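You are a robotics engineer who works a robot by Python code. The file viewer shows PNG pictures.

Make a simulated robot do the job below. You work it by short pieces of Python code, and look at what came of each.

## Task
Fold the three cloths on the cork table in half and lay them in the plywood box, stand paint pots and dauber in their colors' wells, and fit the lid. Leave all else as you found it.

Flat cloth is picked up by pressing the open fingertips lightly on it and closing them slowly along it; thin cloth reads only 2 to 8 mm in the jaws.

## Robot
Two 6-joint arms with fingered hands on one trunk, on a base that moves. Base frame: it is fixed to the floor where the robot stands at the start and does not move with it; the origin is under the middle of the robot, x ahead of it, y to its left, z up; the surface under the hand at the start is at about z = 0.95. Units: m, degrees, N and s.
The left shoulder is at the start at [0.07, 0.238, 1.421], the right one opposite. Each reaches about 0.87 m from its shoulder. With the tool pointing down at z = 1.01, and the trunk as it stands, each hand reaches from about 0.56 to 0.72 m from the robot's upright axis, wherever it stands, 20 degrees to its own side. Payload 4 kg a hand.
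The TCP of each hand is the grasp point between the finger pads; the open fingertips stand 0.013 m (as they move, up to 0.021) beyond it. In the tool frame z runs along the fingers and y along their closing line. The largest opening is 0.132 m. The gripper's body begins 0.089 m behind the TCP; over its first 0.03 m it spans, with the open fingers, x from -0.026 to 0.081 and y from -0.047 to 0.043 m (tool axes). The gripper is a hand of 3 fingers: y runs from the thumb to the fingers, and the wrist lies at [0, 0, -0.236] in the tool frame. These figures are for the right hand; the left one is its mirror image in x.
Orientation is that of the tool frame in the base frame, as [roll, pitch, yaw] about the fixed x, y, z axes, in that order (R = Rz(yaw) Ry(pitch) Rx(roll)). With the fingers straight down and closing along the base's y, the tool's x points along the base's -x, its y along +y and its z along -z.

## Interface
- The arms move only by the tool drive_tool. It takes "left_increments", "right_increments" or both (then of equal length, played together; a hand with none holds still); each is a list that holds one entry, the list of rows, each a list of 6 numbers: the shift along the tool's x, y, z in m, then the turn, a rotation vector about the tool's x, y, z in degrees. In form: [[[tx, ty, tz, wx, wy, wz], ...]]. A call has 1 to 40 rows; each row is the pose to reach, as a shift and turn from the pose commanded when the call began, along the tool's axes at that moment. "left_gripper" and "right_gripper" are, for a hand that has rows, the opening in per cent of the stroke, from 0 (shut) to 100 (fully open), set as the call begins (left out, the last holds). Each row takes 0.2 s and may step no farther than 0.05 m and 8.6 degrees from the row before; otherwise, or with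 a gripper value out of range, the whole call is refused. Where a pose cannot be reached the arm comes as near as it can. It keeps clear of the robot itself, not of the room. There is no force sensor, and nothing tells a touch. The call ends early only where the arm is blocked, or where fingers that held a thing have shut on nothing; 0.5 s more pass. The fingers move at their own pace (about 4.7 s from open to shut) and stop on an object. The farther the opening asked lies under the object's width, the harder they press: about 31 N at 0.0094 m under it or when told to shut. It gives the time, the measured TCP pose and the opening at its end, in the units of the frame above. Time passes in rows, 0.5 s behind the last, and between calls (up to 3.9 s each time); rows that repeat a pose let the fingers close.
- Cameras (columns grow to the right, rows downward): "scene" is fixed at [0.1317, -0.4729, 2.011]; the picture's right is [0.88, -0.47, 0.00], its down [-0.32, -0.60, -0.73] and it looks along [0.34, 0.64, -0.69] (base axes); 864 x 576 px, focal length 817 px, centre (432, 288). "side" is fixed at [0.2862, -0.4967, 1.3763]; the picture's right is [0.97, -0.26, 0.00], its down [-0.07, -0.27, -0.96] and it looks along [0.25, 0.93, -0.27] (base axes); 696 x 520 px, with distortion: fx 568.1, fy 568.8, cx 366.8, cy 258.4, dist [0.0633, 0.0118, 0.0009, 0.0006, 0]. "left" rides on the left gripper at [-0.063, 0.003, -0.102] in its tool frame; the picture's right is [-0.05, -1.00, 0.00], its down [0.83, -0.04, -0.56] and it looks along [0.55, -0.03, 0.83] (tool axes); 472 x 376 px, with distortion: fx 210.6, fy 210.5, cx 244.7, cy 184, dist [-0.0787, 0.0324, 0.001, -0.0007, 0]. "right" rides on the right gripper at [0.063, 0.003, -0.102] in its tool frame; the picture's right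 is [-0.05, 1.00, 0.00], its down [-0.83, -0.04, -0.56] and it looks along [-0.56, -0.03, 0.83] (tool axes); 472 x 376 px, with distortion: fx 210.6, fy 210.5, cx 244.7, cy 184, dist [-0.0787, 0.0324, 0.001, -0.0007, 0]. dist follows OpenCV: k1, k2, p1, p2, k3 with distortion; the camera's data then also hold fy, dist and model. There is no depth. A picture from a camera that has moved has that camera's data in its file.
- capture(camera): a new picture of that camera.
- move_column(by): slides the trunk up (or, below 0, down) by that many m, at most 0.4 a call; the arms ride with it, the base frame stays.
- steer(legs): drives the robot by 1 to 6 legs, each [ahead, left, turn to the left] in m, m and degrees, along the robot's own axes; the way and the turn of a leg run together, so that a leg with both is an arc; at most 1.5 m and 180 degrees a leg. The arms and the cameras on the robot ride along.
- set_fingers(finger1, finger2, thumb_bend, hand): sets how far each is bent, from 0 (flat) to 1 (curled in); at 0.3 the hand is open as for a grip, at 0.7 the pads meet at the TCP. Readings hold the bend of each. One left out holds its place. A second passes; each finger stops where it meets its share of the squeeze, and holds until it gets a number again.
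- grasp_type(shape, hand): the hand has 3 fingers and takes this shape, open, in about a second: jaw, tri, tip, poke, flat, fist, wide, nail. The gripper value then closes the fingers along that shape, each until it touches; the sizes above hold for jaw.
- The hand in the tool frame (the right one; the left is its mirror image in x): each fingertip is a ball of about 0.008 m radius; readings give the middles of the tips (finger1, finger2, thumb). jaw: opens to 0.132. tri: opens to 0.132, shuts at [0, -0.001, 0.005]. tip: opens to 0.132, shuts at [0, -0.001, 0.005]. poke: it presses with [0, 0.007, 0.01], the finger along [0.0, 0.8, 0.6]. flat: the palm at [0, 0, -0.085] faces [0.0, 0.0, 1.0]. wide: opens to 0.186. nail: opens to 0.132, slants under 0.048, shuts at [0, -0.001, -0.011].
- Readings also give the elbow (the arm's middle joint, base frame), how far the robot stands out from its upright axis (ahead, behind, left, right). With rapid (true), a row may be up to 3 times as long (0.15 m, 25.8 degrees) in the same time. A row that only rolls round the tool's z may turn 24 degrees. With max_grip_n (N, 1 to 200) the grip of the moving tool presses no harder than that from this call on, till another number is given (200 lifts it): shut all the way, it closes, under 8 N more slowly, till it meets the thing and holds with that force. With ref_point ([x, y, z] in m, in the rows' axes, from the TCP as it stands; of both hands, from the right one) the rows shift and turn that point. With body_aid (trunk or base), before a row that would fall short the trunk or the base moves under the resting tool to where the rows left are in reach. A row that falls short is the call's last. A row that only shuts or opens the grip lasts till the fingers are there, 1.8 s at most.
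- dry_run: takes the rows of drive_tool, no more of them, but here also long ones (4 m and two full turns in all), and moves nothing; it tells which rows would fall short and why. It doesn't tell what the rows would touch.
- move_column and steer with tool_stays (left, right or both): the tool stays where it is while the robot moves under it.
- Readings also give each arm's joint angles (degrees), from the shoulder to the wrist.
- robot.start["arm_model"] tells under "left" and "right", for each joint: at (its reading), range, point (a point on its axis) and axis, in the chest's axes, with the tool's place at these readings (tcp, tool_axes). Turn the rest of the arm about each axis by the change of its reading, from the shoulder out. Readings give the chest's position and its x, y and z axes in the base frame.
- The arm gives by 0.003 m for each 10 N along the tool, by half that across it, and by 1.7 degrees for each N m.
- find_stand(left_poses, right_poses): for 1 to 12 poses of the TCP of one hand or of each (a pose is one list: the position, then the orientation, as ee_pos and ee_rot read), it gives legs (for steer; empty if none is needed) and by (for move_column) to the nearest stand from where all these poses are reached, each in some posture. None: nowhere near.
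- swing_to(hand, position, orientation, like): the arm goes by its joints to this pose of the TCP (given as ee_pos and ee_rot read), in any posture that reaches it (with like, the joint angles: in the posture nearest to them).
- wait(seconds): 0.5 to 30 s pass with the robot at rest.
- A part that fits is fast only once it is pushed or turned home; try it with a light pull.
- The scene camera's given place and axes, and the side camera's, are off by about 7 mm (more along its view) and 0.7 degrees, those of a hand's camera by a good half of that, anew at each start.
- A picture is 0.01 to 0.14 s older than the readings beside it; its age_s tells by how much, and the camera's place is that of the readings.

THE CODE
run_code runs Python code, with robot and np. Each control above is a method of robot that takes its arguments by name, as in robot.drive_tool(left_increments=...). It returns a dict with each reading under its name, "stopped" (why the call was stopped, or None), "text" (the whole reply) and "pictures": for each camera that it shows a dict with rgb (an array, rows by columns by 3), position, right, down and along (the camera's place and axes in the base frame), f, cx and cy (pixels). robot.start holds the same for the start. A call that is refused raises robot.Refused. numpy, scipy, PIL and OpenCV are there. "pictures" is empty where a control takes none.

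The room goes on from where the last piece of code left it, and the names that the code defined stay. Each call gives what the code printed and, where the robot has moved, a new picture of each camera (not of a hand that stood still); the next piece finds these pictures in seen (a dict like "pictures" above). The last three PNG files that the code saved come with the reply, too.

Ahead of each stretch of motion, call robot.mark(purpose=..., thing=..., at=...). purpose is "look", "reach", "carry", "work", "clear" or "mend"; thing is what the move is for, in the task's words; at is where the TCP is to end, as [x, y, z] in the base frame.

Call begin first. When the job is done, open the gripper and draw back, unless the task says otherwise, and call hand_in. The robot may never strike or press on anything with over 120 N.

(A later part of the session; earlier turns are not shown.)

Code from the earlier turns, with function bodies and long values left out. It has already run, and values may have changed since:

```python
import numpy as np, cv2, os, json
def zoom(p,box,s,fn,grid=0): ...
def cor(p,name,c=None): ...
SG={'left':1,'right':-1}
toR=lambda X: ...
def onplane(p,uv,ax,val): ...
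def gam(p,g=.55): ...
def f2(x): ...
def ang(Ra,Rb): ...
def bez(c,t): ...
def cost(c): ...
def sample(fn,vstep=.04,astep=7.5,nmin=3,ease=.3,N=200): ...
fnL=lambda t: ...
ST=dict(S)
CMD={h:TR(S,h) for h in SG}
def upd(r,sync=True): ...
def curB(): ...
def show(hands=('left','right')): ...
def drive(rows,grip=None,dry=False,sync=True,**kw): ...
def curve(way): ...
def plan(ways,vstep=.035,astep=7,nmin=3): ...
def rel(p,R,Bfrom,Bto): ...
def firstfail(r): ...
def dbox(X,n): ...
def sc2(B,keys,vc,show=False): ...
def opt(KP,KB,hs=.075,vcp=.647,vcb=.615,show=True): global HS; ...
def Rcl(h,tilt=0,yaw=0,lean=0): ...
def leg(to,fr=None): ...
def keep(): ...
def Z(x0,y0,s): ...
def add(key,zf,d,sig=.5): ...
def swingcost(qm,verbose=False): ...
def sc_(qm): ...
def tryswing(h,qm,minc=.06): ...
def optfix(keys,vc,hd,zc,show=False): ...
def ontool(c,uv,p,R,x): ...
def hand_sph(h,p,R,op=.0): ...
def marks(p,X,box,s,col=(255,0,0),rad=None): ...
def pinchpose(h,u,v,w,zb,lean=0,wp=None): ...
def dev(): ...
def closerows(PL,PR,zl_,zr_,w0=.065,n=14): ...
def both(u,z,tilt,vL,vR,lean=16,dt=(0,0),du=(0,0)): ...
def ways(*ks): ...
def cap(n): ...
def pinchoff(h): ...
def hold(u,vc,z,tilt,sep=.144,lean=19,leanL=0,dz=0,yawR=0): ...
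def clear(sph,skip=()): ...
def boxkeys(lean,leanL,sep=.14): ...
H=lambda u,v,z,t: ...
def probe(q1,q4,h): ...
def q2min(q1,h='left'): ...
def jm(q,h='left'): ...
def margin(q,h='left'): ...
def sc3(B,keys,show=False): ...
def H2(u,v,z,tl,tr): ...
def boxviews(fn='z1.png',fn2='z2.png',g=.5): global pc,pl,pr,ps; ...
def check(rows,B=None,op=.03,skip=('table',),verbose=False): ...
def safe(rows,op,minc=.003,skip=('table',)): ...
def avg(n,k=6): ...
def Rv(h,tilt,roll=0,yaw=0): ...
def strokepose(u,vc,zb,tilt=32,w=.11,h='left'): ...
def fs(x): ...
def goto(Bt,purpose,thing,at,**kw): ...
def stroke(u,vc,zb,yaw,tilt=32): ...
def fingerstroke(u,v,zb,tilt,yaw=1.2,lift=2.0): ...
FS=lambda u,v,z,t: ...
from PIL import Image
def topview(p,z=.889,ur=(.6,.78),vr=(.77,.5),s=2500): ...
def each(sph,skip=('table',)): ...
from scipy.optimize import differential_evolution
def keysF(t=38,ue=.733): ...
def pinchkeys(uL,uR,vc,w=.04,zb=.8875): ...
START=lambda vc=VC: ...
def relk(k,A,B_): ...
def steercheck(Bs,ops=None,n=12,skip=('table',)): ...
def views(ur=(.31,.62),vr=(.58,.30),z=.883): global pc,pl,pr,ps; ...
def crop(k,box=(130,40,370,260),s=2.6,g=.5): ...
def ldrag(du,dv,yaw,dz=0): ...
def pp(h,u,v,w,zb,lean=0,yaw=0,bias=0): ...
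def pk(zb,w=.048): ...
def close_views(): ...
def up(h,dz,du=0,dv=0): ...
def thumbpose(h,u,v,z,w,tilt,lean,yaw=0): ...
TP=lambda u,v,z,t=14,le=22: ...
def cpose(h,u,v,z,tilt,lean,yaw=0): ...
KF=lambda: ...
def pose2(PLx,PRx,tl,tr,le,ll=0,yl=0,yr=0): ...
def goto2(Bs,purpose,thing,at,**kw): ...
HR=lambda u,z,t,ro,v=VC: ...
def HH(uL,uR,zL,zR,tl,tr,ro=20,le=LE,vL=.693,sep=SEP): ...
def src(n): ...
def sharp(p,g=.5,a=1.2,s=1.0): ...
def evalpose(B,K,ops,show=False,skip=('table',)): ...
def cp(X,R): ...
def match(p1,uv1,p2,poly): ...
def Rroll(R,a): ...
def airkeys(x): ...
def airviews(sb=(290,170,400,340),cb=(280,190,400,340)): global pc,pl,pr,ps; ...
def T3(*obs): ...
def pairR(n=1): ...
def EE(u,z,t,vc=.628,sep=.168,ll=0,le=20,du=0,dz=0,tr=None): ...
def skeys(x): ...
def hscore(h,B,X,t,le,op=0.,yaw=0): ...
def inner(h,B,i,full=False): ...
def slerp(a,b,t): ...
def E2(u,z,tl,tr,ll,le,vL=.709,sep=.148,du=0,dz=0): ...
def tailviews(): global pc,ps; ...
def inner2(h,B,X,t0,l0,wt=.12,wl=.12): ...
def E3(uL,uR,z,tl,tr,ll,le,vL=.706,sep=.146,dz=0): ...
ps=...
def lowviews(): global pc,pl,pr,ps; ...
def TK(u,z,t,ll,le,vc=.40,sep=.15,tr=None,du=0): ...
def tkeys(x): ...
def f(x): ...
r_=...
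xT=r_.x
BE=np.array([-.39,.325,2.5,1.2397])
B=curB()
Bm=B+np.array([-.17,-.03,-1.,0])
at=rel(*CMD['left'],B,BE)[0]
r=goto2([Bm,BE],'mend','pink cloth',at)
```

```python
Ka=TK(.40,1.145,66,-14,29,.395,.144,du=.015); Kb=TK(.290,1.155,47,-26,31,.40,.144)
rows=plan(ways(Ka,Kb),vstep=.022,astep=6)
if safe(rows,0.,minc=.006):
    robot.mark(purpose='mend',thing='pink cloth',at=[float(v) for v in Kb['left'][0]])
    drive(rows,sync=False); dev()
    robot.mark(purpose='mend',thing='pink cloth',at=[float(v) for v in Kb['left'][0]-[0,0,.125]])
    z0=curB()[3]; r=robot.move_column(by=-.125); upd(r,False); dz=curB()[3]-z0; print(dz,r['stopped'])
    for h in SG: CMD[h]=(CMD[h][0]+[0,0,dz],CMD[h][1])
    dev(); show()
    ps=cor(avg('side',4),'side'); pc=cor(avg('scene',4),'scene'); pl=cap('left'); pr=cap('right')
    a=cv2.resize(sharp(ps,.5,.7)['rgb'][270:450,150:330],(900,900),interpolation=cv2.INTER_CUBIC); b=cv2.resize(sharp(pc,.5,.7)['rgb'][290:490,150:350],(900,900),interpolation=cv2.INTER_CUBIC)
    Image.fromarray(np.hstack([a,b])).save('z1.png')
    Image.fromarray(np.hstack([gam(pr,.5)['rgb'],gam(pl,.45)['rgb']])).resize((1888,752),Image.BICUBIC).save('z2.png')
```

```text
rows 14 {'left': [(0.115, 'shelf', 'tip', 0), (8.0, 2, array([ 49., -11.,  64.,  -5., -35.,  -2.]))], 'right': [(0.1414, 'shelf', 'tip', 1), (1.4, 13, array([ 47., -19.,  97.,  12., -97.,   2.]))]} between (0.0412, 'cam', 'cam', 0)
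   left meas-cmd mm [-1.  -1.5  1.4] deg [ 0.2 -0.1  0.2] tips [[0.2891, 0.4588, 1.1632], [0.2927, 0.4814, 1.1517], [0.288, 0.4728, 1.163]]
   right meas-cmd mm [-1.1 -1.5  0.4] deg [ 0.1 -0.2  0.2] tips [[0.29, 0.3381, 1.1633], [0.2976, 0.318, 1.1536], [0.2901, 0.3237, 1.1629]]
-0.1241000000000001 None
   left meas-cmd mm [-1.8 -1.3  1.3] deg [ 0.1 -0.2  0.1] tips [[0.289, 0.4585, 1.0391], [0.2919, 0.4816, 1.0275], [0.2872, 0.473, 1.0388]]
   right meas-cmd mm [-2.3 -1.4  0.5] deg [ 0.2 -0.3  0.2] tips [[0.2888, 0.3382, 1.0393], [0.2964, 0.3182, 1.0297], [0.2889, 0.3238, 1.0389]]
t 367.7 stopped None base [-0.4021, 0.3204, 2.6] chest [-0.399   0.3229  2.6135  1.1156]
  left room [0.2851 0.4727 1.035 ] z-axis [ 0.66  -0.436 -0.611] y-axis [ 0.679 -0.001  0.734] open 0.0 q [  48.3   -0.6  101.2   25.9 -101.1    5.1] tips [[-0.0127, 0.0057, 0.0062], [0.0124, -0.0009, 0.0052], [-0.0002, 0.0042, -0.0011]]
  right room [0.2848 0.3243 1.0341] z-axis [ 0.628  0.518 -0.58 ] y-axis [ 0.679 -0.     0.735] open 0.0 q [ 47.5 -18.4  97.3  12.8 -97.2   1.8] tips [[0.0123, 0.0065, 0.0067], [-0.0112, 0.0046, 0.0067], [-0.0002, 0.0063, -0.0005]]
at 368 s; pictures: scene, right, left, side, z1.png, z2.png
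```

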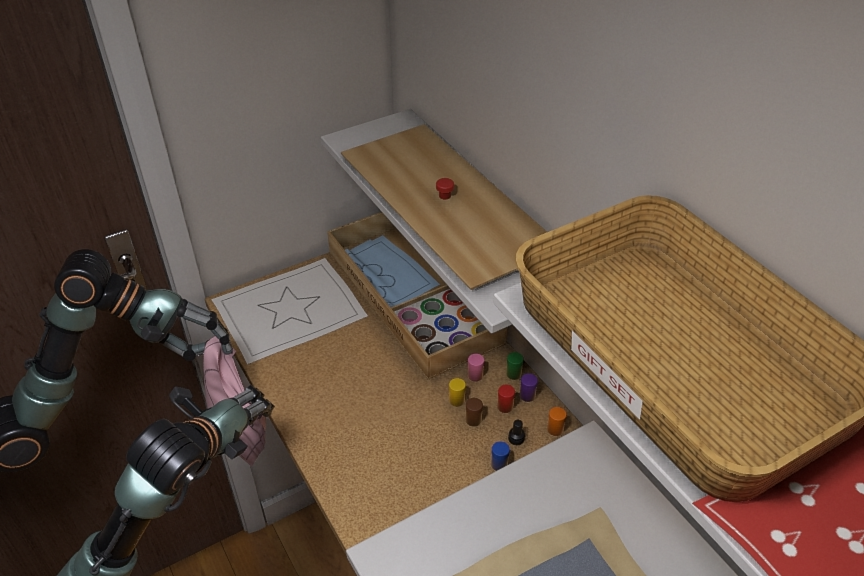

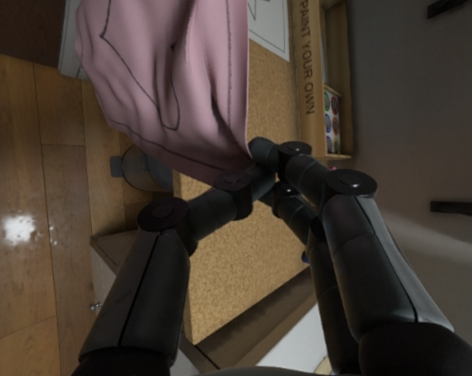

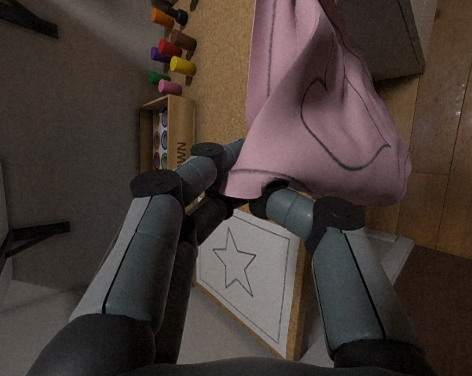

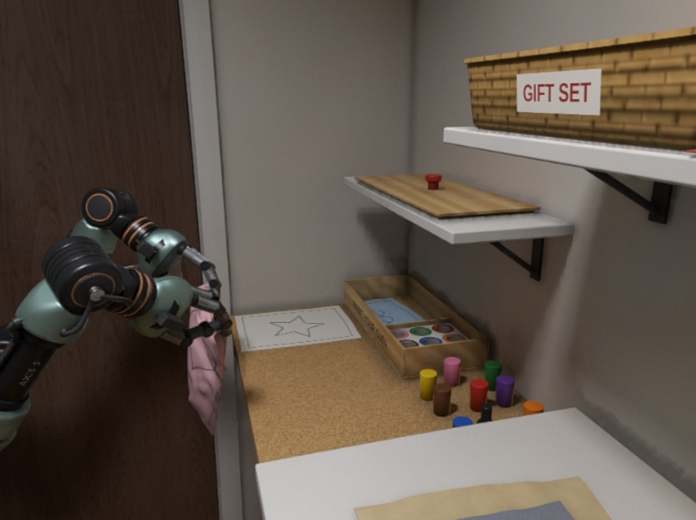

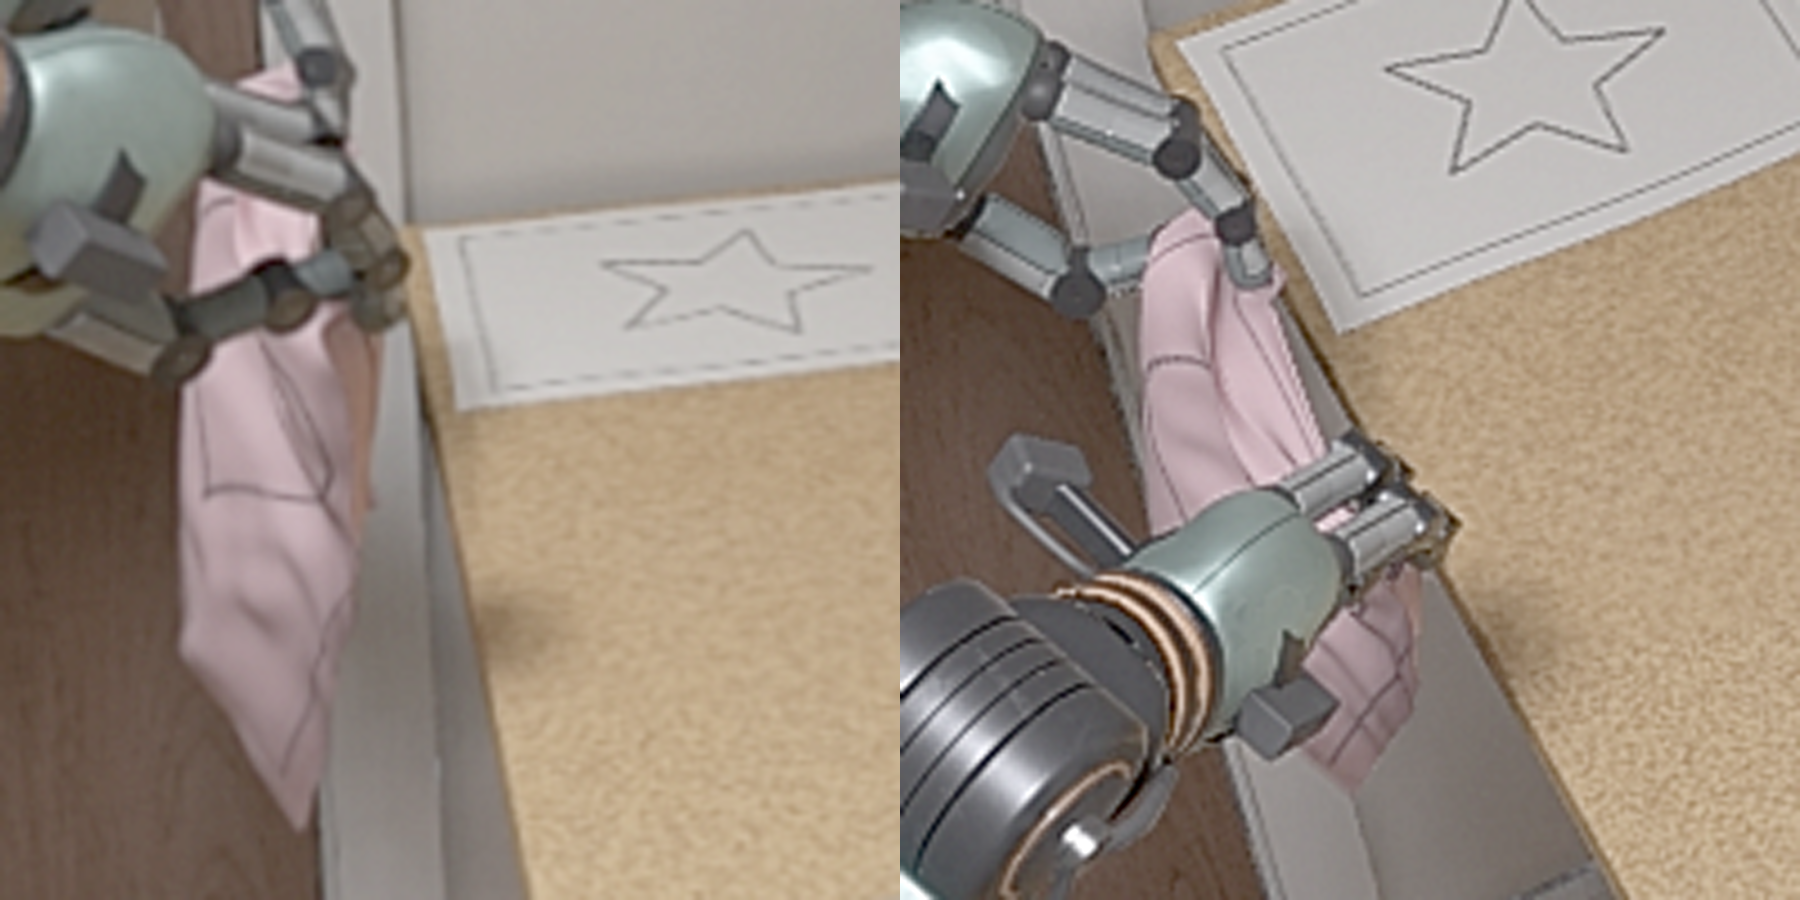

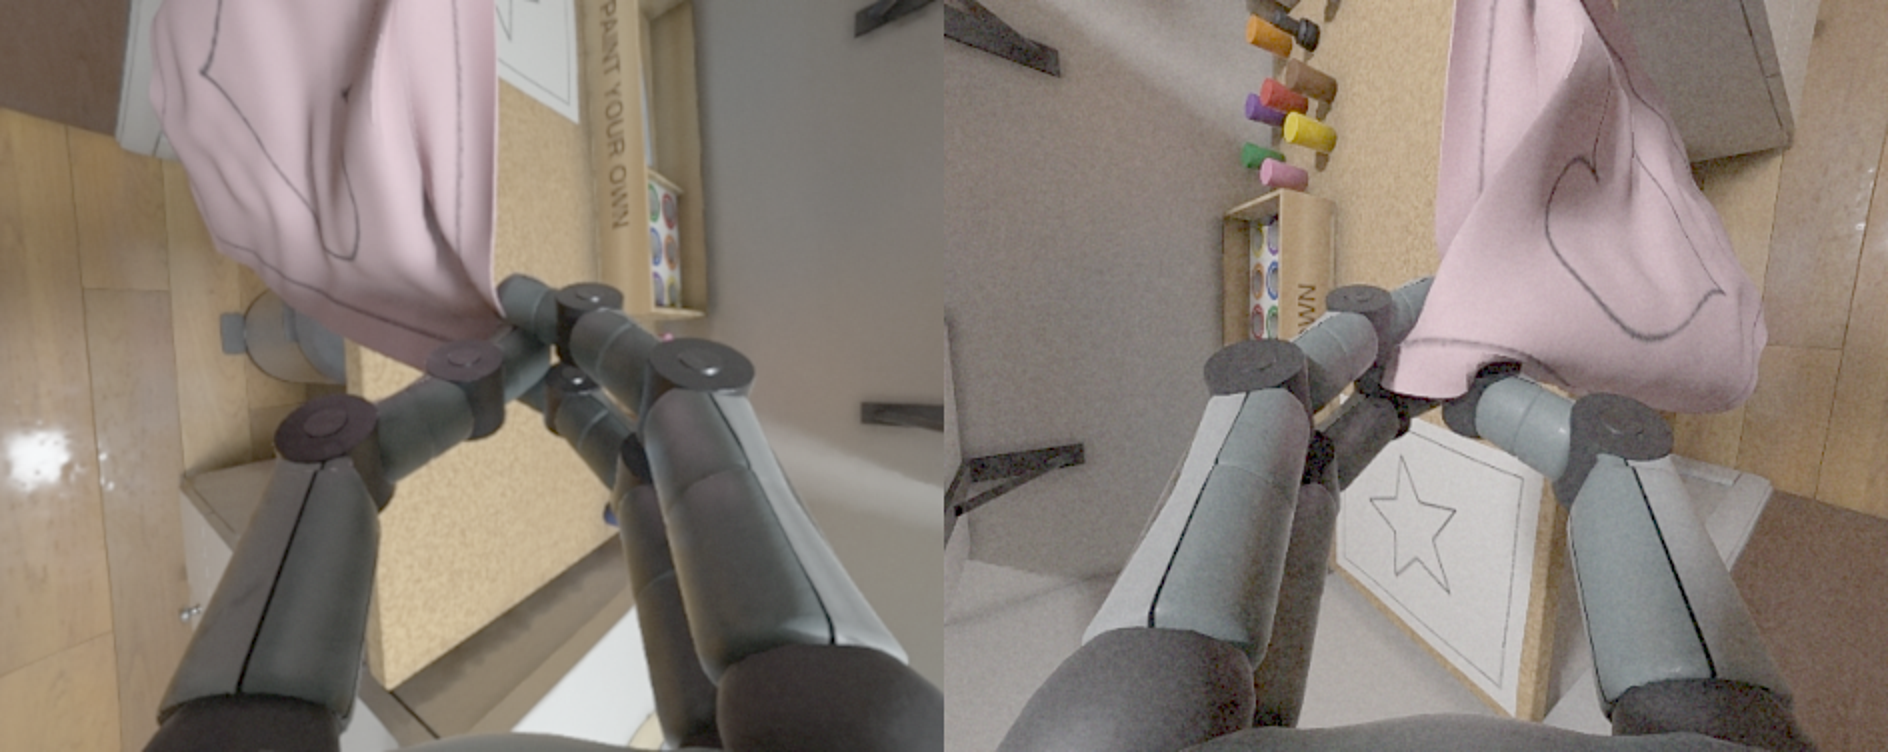

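```python
Ka=TK(.335,.975,48,-26,30,.40,.146); Kb=TK(.41,.945,54,-28,26,.40,.146); Kc=TK(.485,.94,62,-30,22,.40,.146)
rows=plan(ways(Ka,Kb,Kc),vstep=.016,astep=6)
def tabviews(ur=(.27,.56),vr=(.56,.24)):
    global ps,pc,pl,pr
    ps=cor(avg('side',6),'side'); pc=cor(avg('scene',6),'scene'); pl=cor(avg('left',3),'left'); pr=cor(avg('right',3),'right')
    a=cv2.resize(sharp(ps,.55,.7)['rgb'][300:430,200:370],(1020,780),interpolation=cv2.INTER_CUBIC); b=topview(sharp(pc,.55,.7),z=.883,ur=ur,vr=vr,s=780/(ur[1]-ur[0]))
    Image.fromarray(np.hstack([a[:len(b)],b[:780]])).save('z1.png')
    Image.fromarray(np.hstack([gam(pr,.55)['rgb'],gam(pl,.5)['rgb']])).resize((1888,752),Image.BICUBIC).save('z2.png')
if safe(rows,0.,minc=.006,skip=()):
    robot.mark(purpose='work',thing='pink cloth',at=[float(v) for v in Kc['left'][0]])
    drive(rows,sync=False); dev(); tabviews()
```

```text
rows 18 {'left': [(0.0294, 'table', 'finger', 17), (14.8, 0, array([  48.,   -0.,  100.,   26., -100.,    5.]))], 'right': [(0.0309, 'table', 'finger', 17), (1.7, 0, array([ 47., -19.,  96.,  12., -96.,   2.]))]} between (0.0871, 'cam', 'cam', 17)
   left meas-cmd mm [-0.4 -0.9  0.1] deg [0.  0.3 0.1] tips [[0.483, 0.4608, 0.947], [0.4901, 0.4825, 0.9361], [0.4821, 0.4747, 0.9462]]
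   right meas-cmd mm [-0.1 -1.1 -0.5] deg [-0.1  0.   0.1] tips [[0.4855, 0.3381, 0.9465], [0.4925, 0.3163, 0.9407], [0.4837, 0.3238, 0.9472]]
at 374 s; pictures: scene, right, left, side, z1.png, z2.png
```

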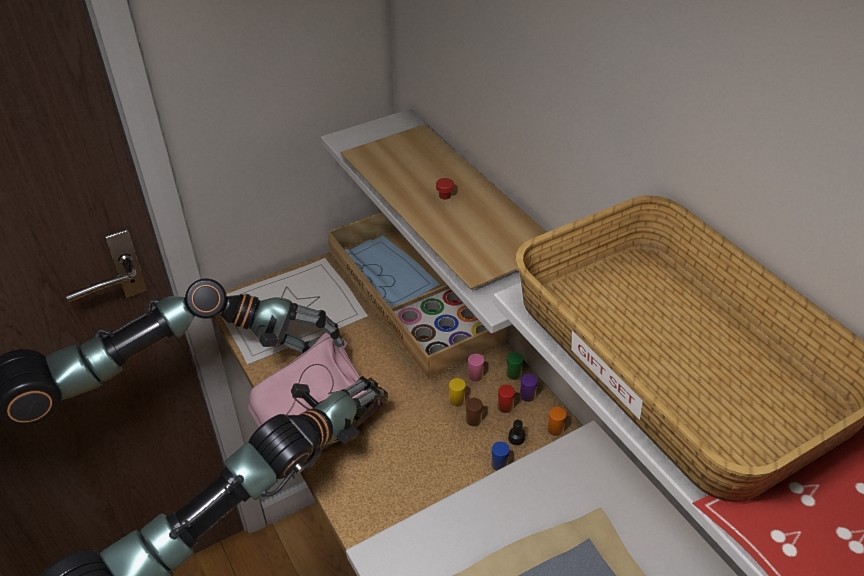

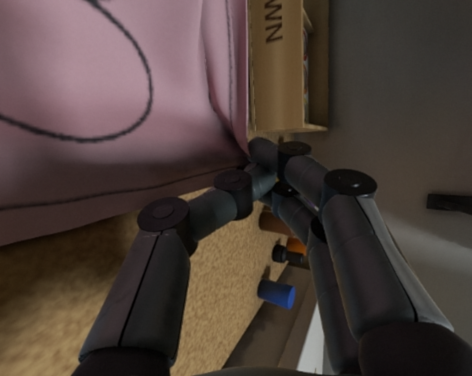

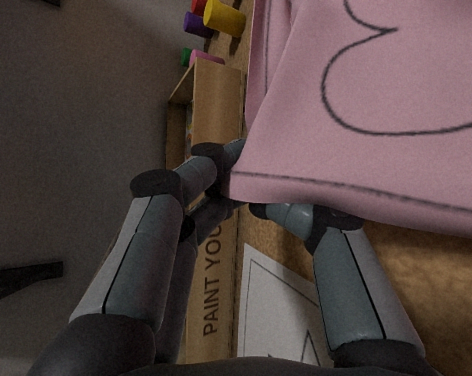

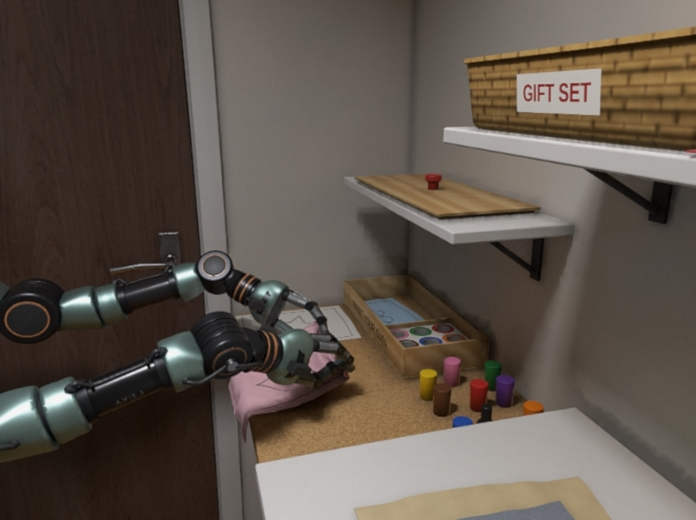

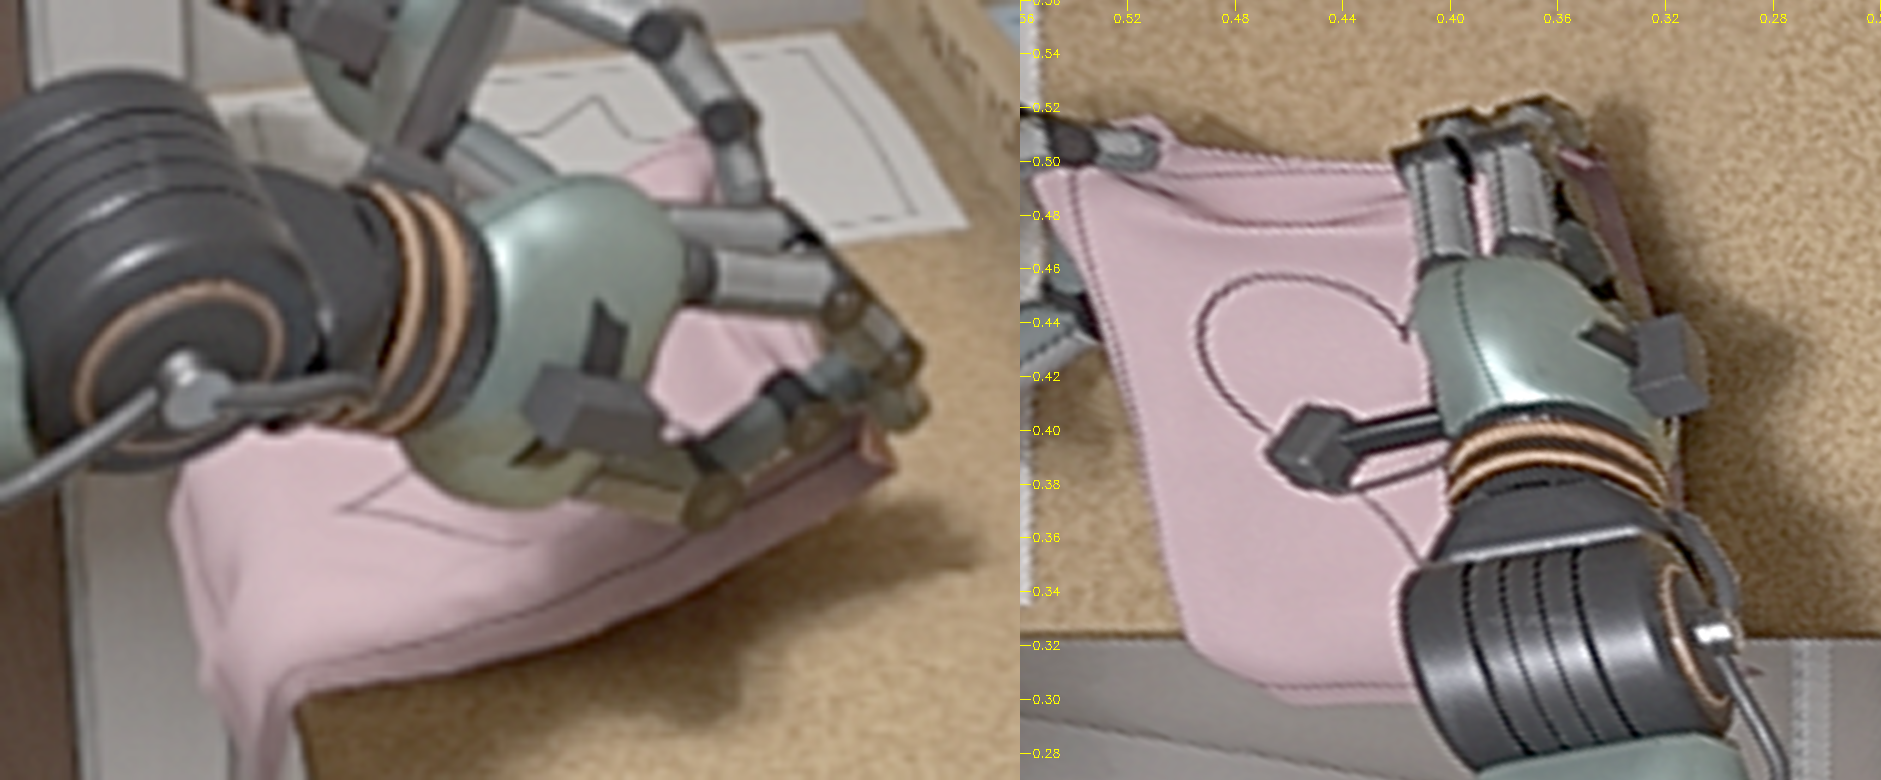

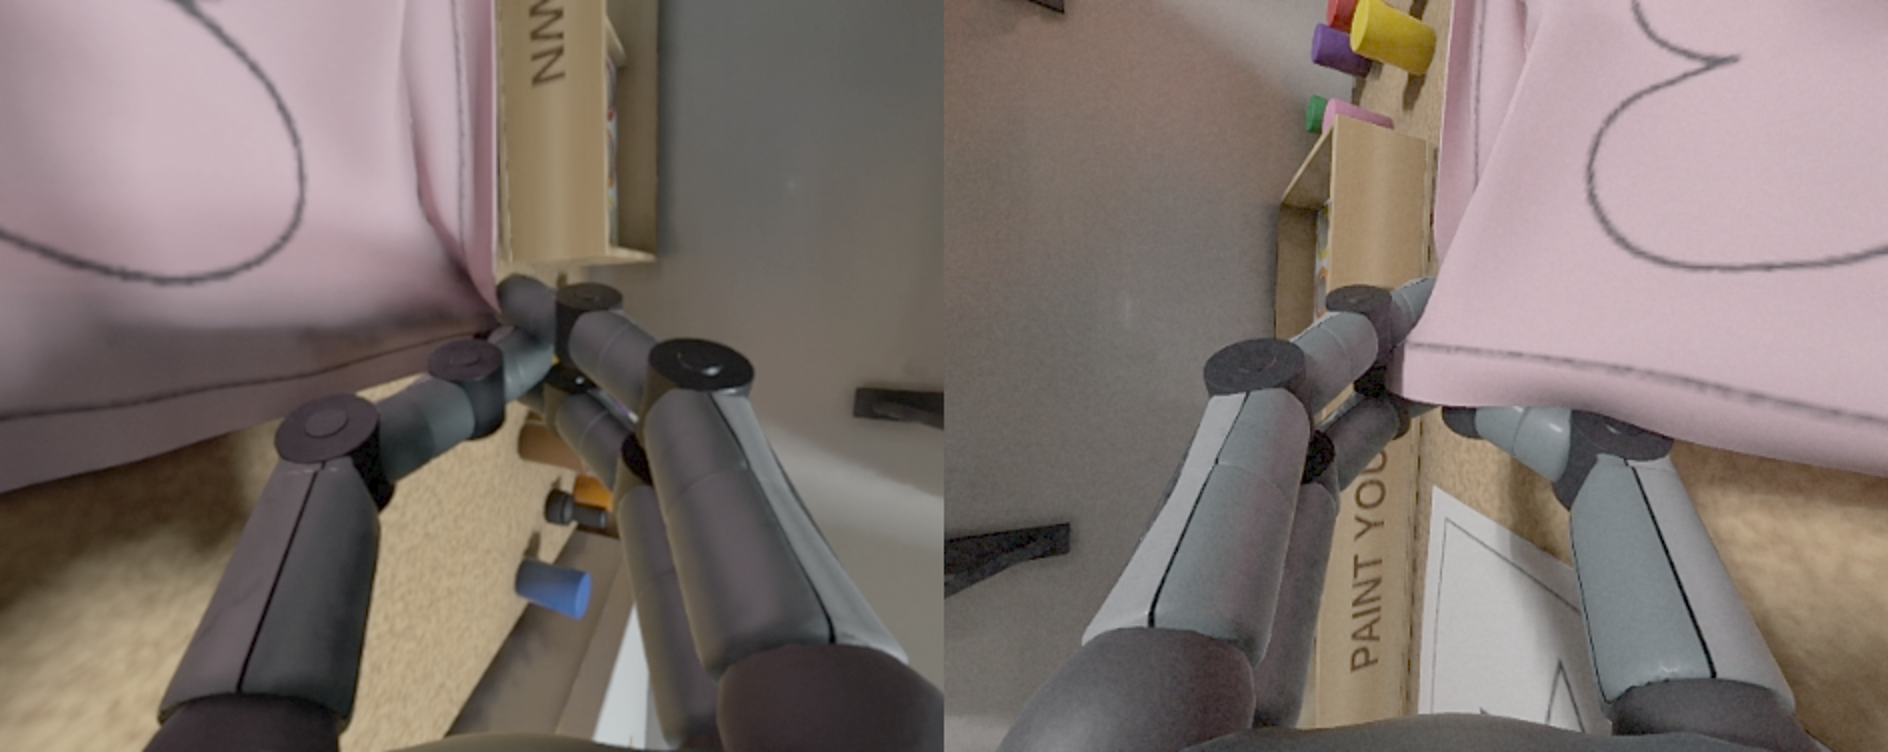

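```python
print('right corner',[onplane(ps,np.array([243.5,433.]),1,v).round(3) for v in(.29,.31)],'edge',onplane(ps,np.array([250,415.]),2,.882).round(3))
Kd_=TK(.508,.935,68,-30,20,.40,.146)
rows=plan(ways(Kd_),vstep=.012,astep=6)
if safe(rows,0.,minc=.006,skip=()):
    robot.mark(purpose='work',thing='pink cloth',at=[float(v) for v in Kd_['left'][0]])
    drive(rows,sync=False); dev(); tabviews()
    zoom(sharp(ps,.55,.8),(215,360,295,445),11,'z2.png',5); zoom(sharp(pc,.55,.8),(230,365,330,480),8,'z3.png',10)
```

```text
right corner [array([0.314, 0.29 , 0.87 ]), array([0.316, 0.31 , 0.858])] edge [0.328 0.319 0.882]
  rows 4 {'left': [(0.0182, 'table', 'finger', 3), (15.7, 3, array([ 72.,   1.,  18.,  59., -38., -53.]))], 'right': [(0.0196, 'table', 'finger', 3), (9.8, 0, array([ 64., -13.,  38.,  13., -39., -10.]))]} between (0.0827, 'cam', 'cam', 3)
   left meas-cmd mm [ 1.6 -0.9  0. ] deg [0.1 0.2 0. ] tips [[0.5072, 0.4609, 0.9417], [0.5155, 0.4826, 0.9316], [0.5065, 0.4748, 0.9408]]
   right meas-cmd mm [ 0.9 -0.9 -0.5] deg [0.  0.3 0.1] tips [[0.5093, 0.3384, 0.9413], [0.5161, 0.3163, 0.9365], [0.507, 0.3242, 0.9421]]
at 379 s; pictures: scene, right, left, side, z1.png, z2.png, z3.png
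```

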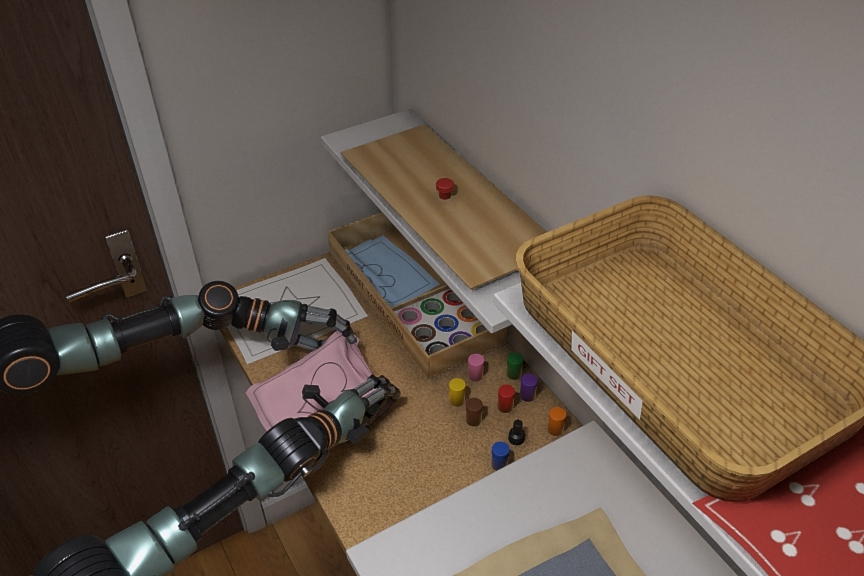

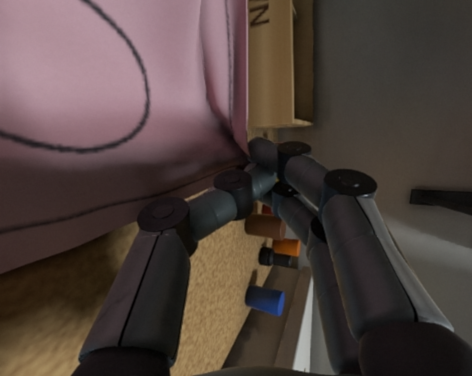

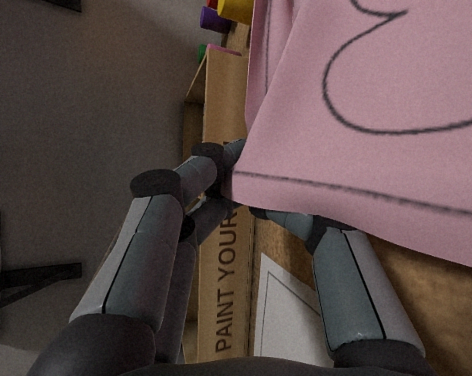

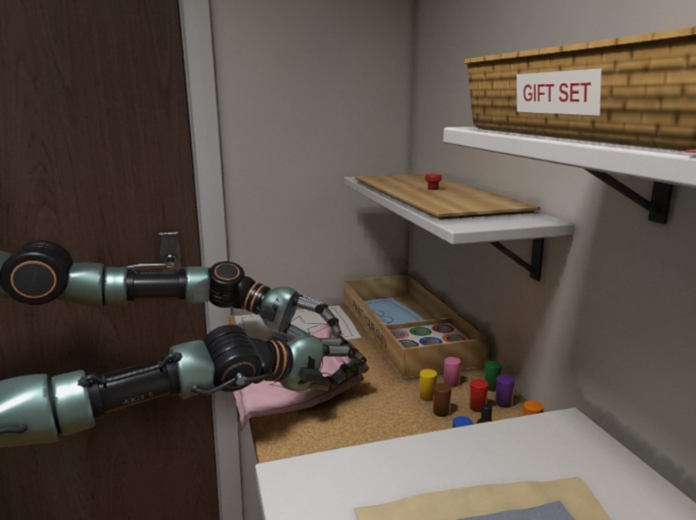

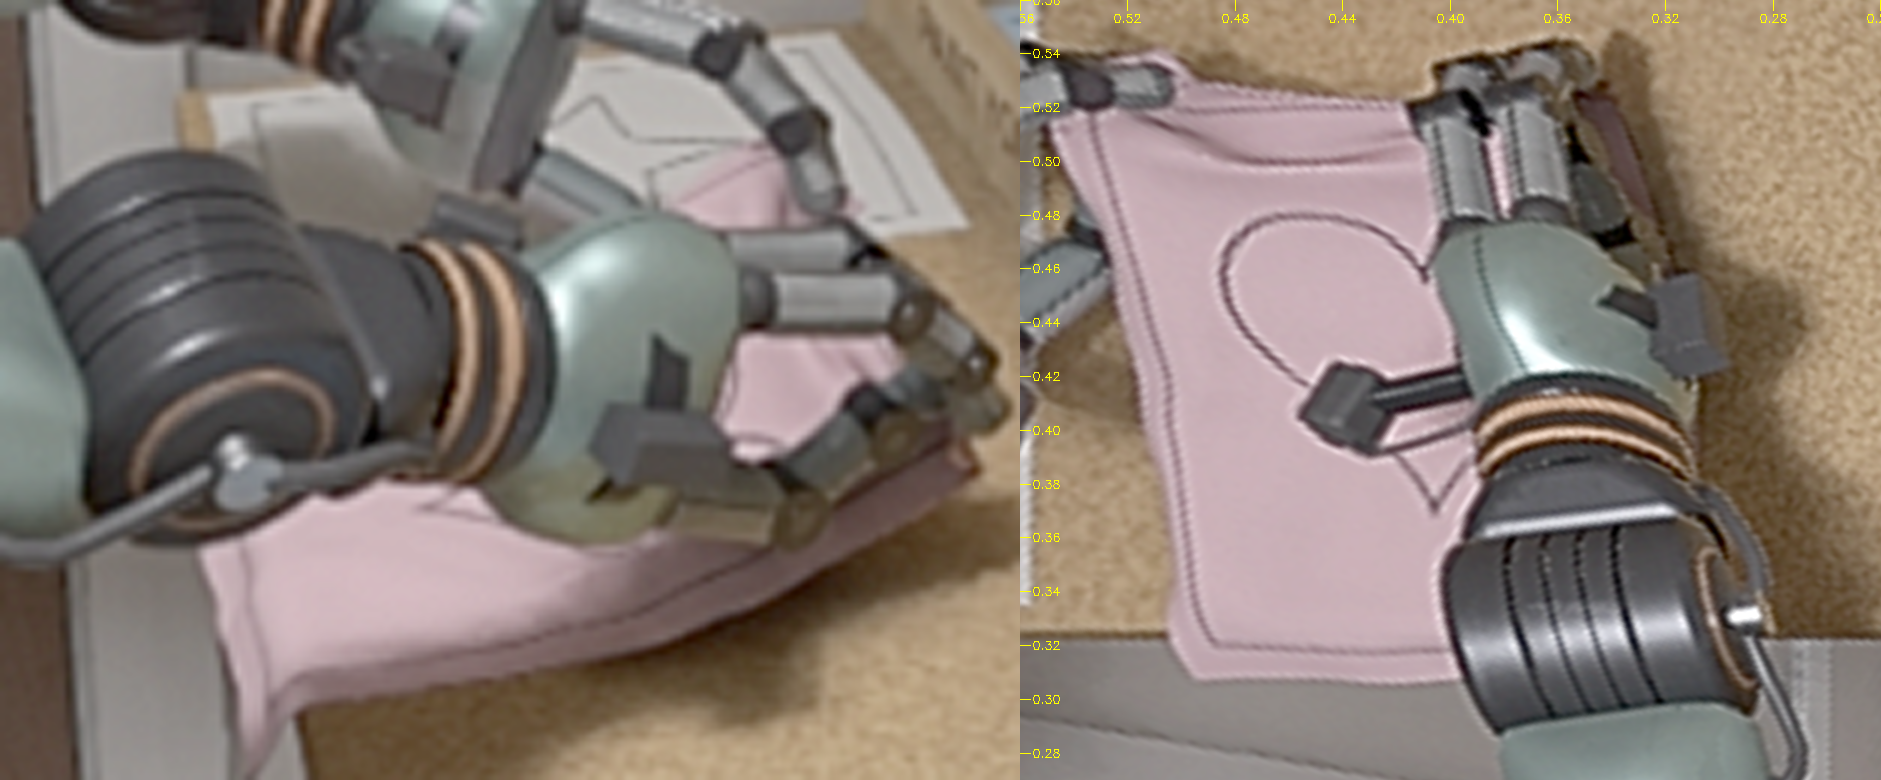

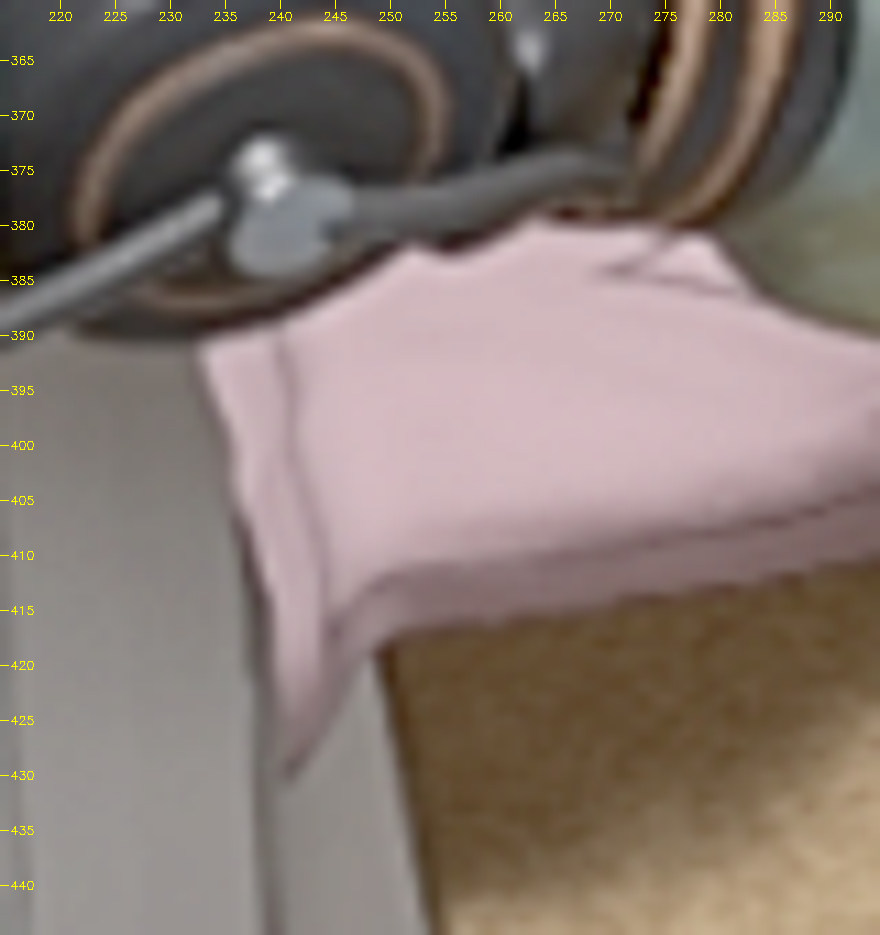

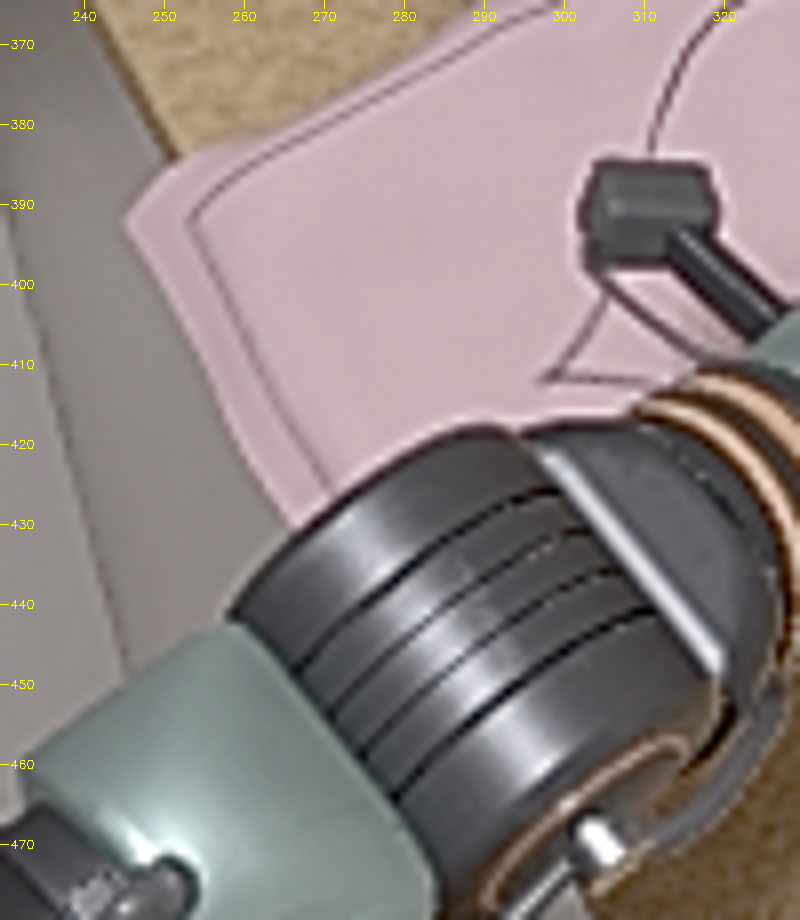

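```python
Ka=TK(.475,.975,58,-29,22,.403,.146); Kb=TK(.42,.985,50,-28,24,.405,.146); Kc=TK(.365,.958,44,-27,27,.405,.146); Ke=TK(.335,.925,42,-26,29,.405,.146)
rows=plan(ways(Ka,Kb,Kc,Ke),vstep=.016,astep=6)
if safe(rows,0.,minc=.006,skip=()):
    robot.mark(purpose='work',thing='pink cloth',at=[float(v) for v in Ke['left'][0]])
    drive(rows,sync=False); dev(); tabviews(ur=(.26,.48),vr=(.56,.26))
```

```text
rows 17 {'left': [(0.0218, 'table', 'finger', 0), (18.3, 16, array([ 44.,   1.,  86.,  27., -89.,  -1.]))], 'right': [(0.0233, 'table', 'finger', 0), (3.1, 16, array([ 45., -16.,  82.,  13., -84.,  -0.]))]} between (0.0828, 'cam', 'cam', 0)
   left meas-cmd mm [-1.  -1.4  0.3] deg [-0.1 -0.1 -0.2] tips [[0.3359, 0.4645, 0.9318], [0.3374, 0.4875, 0.9203], [0.3343, 0.4787, 0.9323]]
   right meas-cmd mm [-1.7 -1.  -0.9] deg [-0.   0.   0.1] tips [[0.3354, 0.3428, 0.9315], [0.3416, 0.3222, 0.9218], [0.3348, 0.3278, 0.9324]]
at 384 s; pictures: scene, right, left, side, z2.png
```

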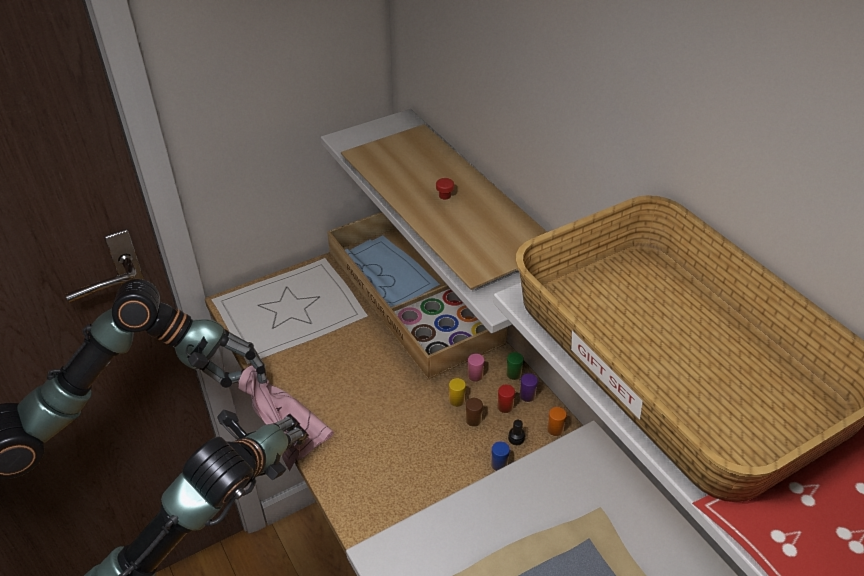

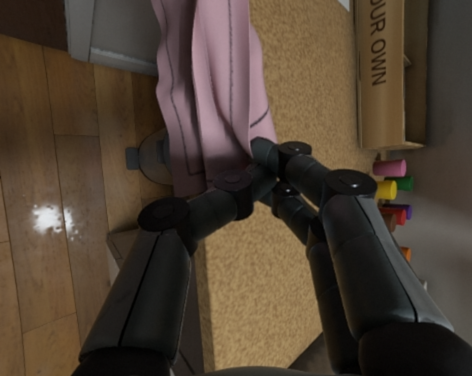

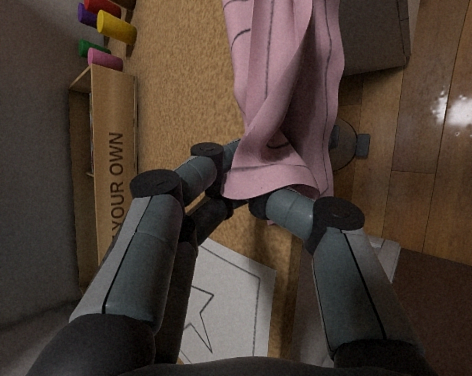

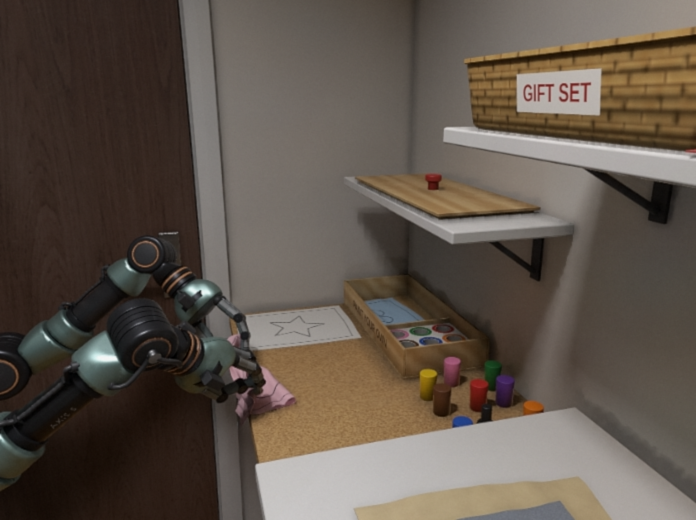

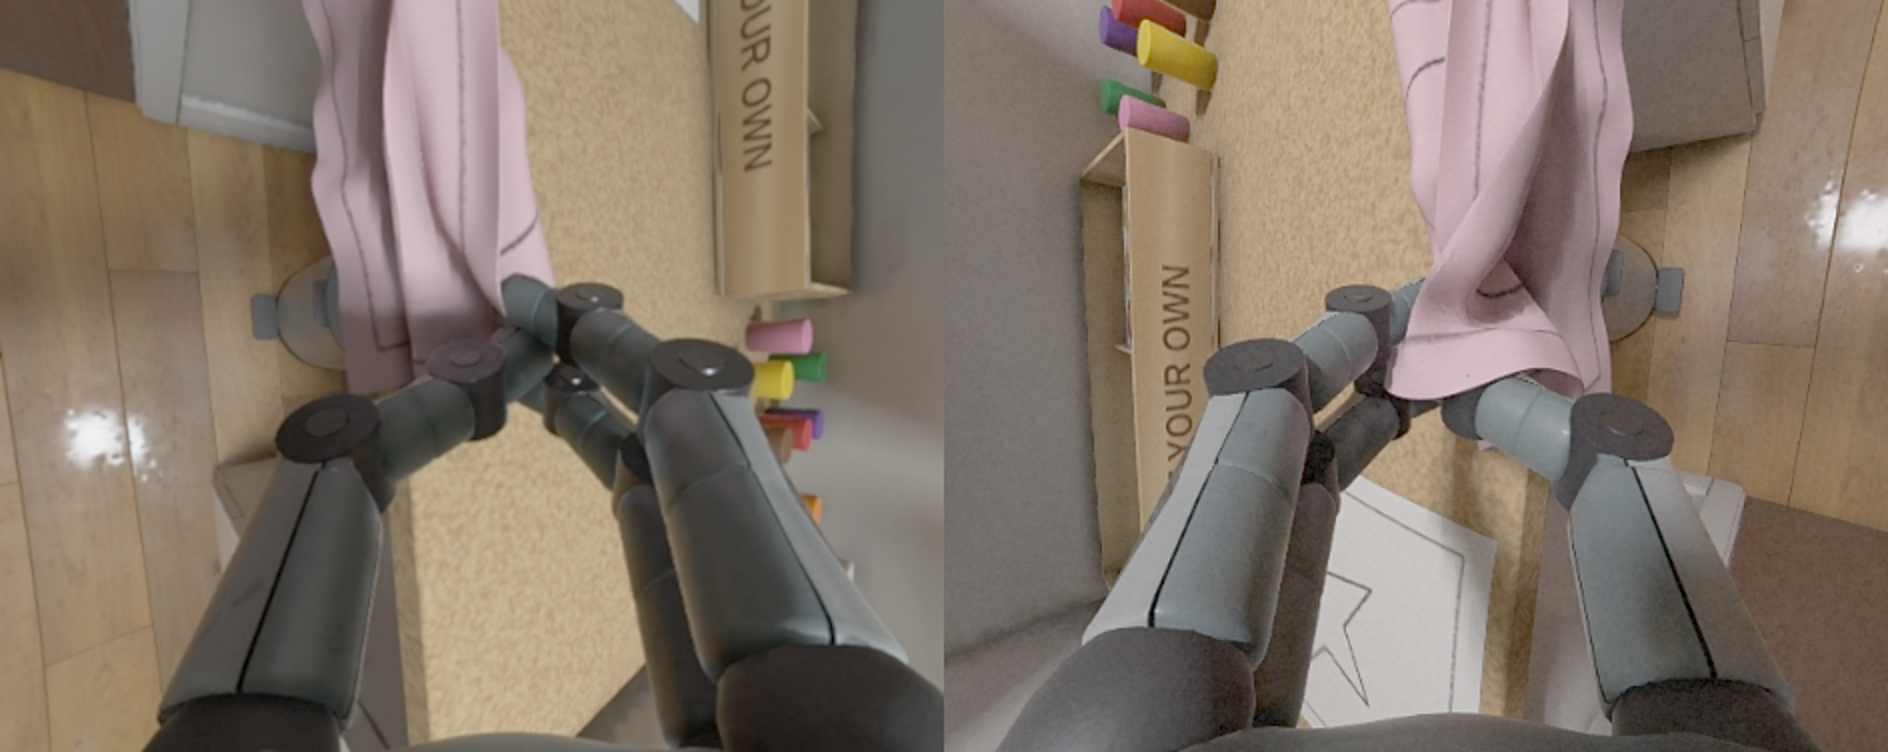

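```python
ps=cor(avg('side',10),'side'); pc=cor(avg('scene',10),'scene')
zoom(sharp(ps,.55,.8),(205,320,315,435),8.5,'z1.png',10); zoom(sharp(pc,.55,.8),(215,345,350,480),7,'z2.png',10)
Image.fromarray(topview(sharp(pc,.55,.7),z=.886,ur=(.26,.46),vr=(.56,.26),s=4500)).save('z3.png')
```

```text
at 389 s; pictures: z1.png, z2.png, z3.png
```

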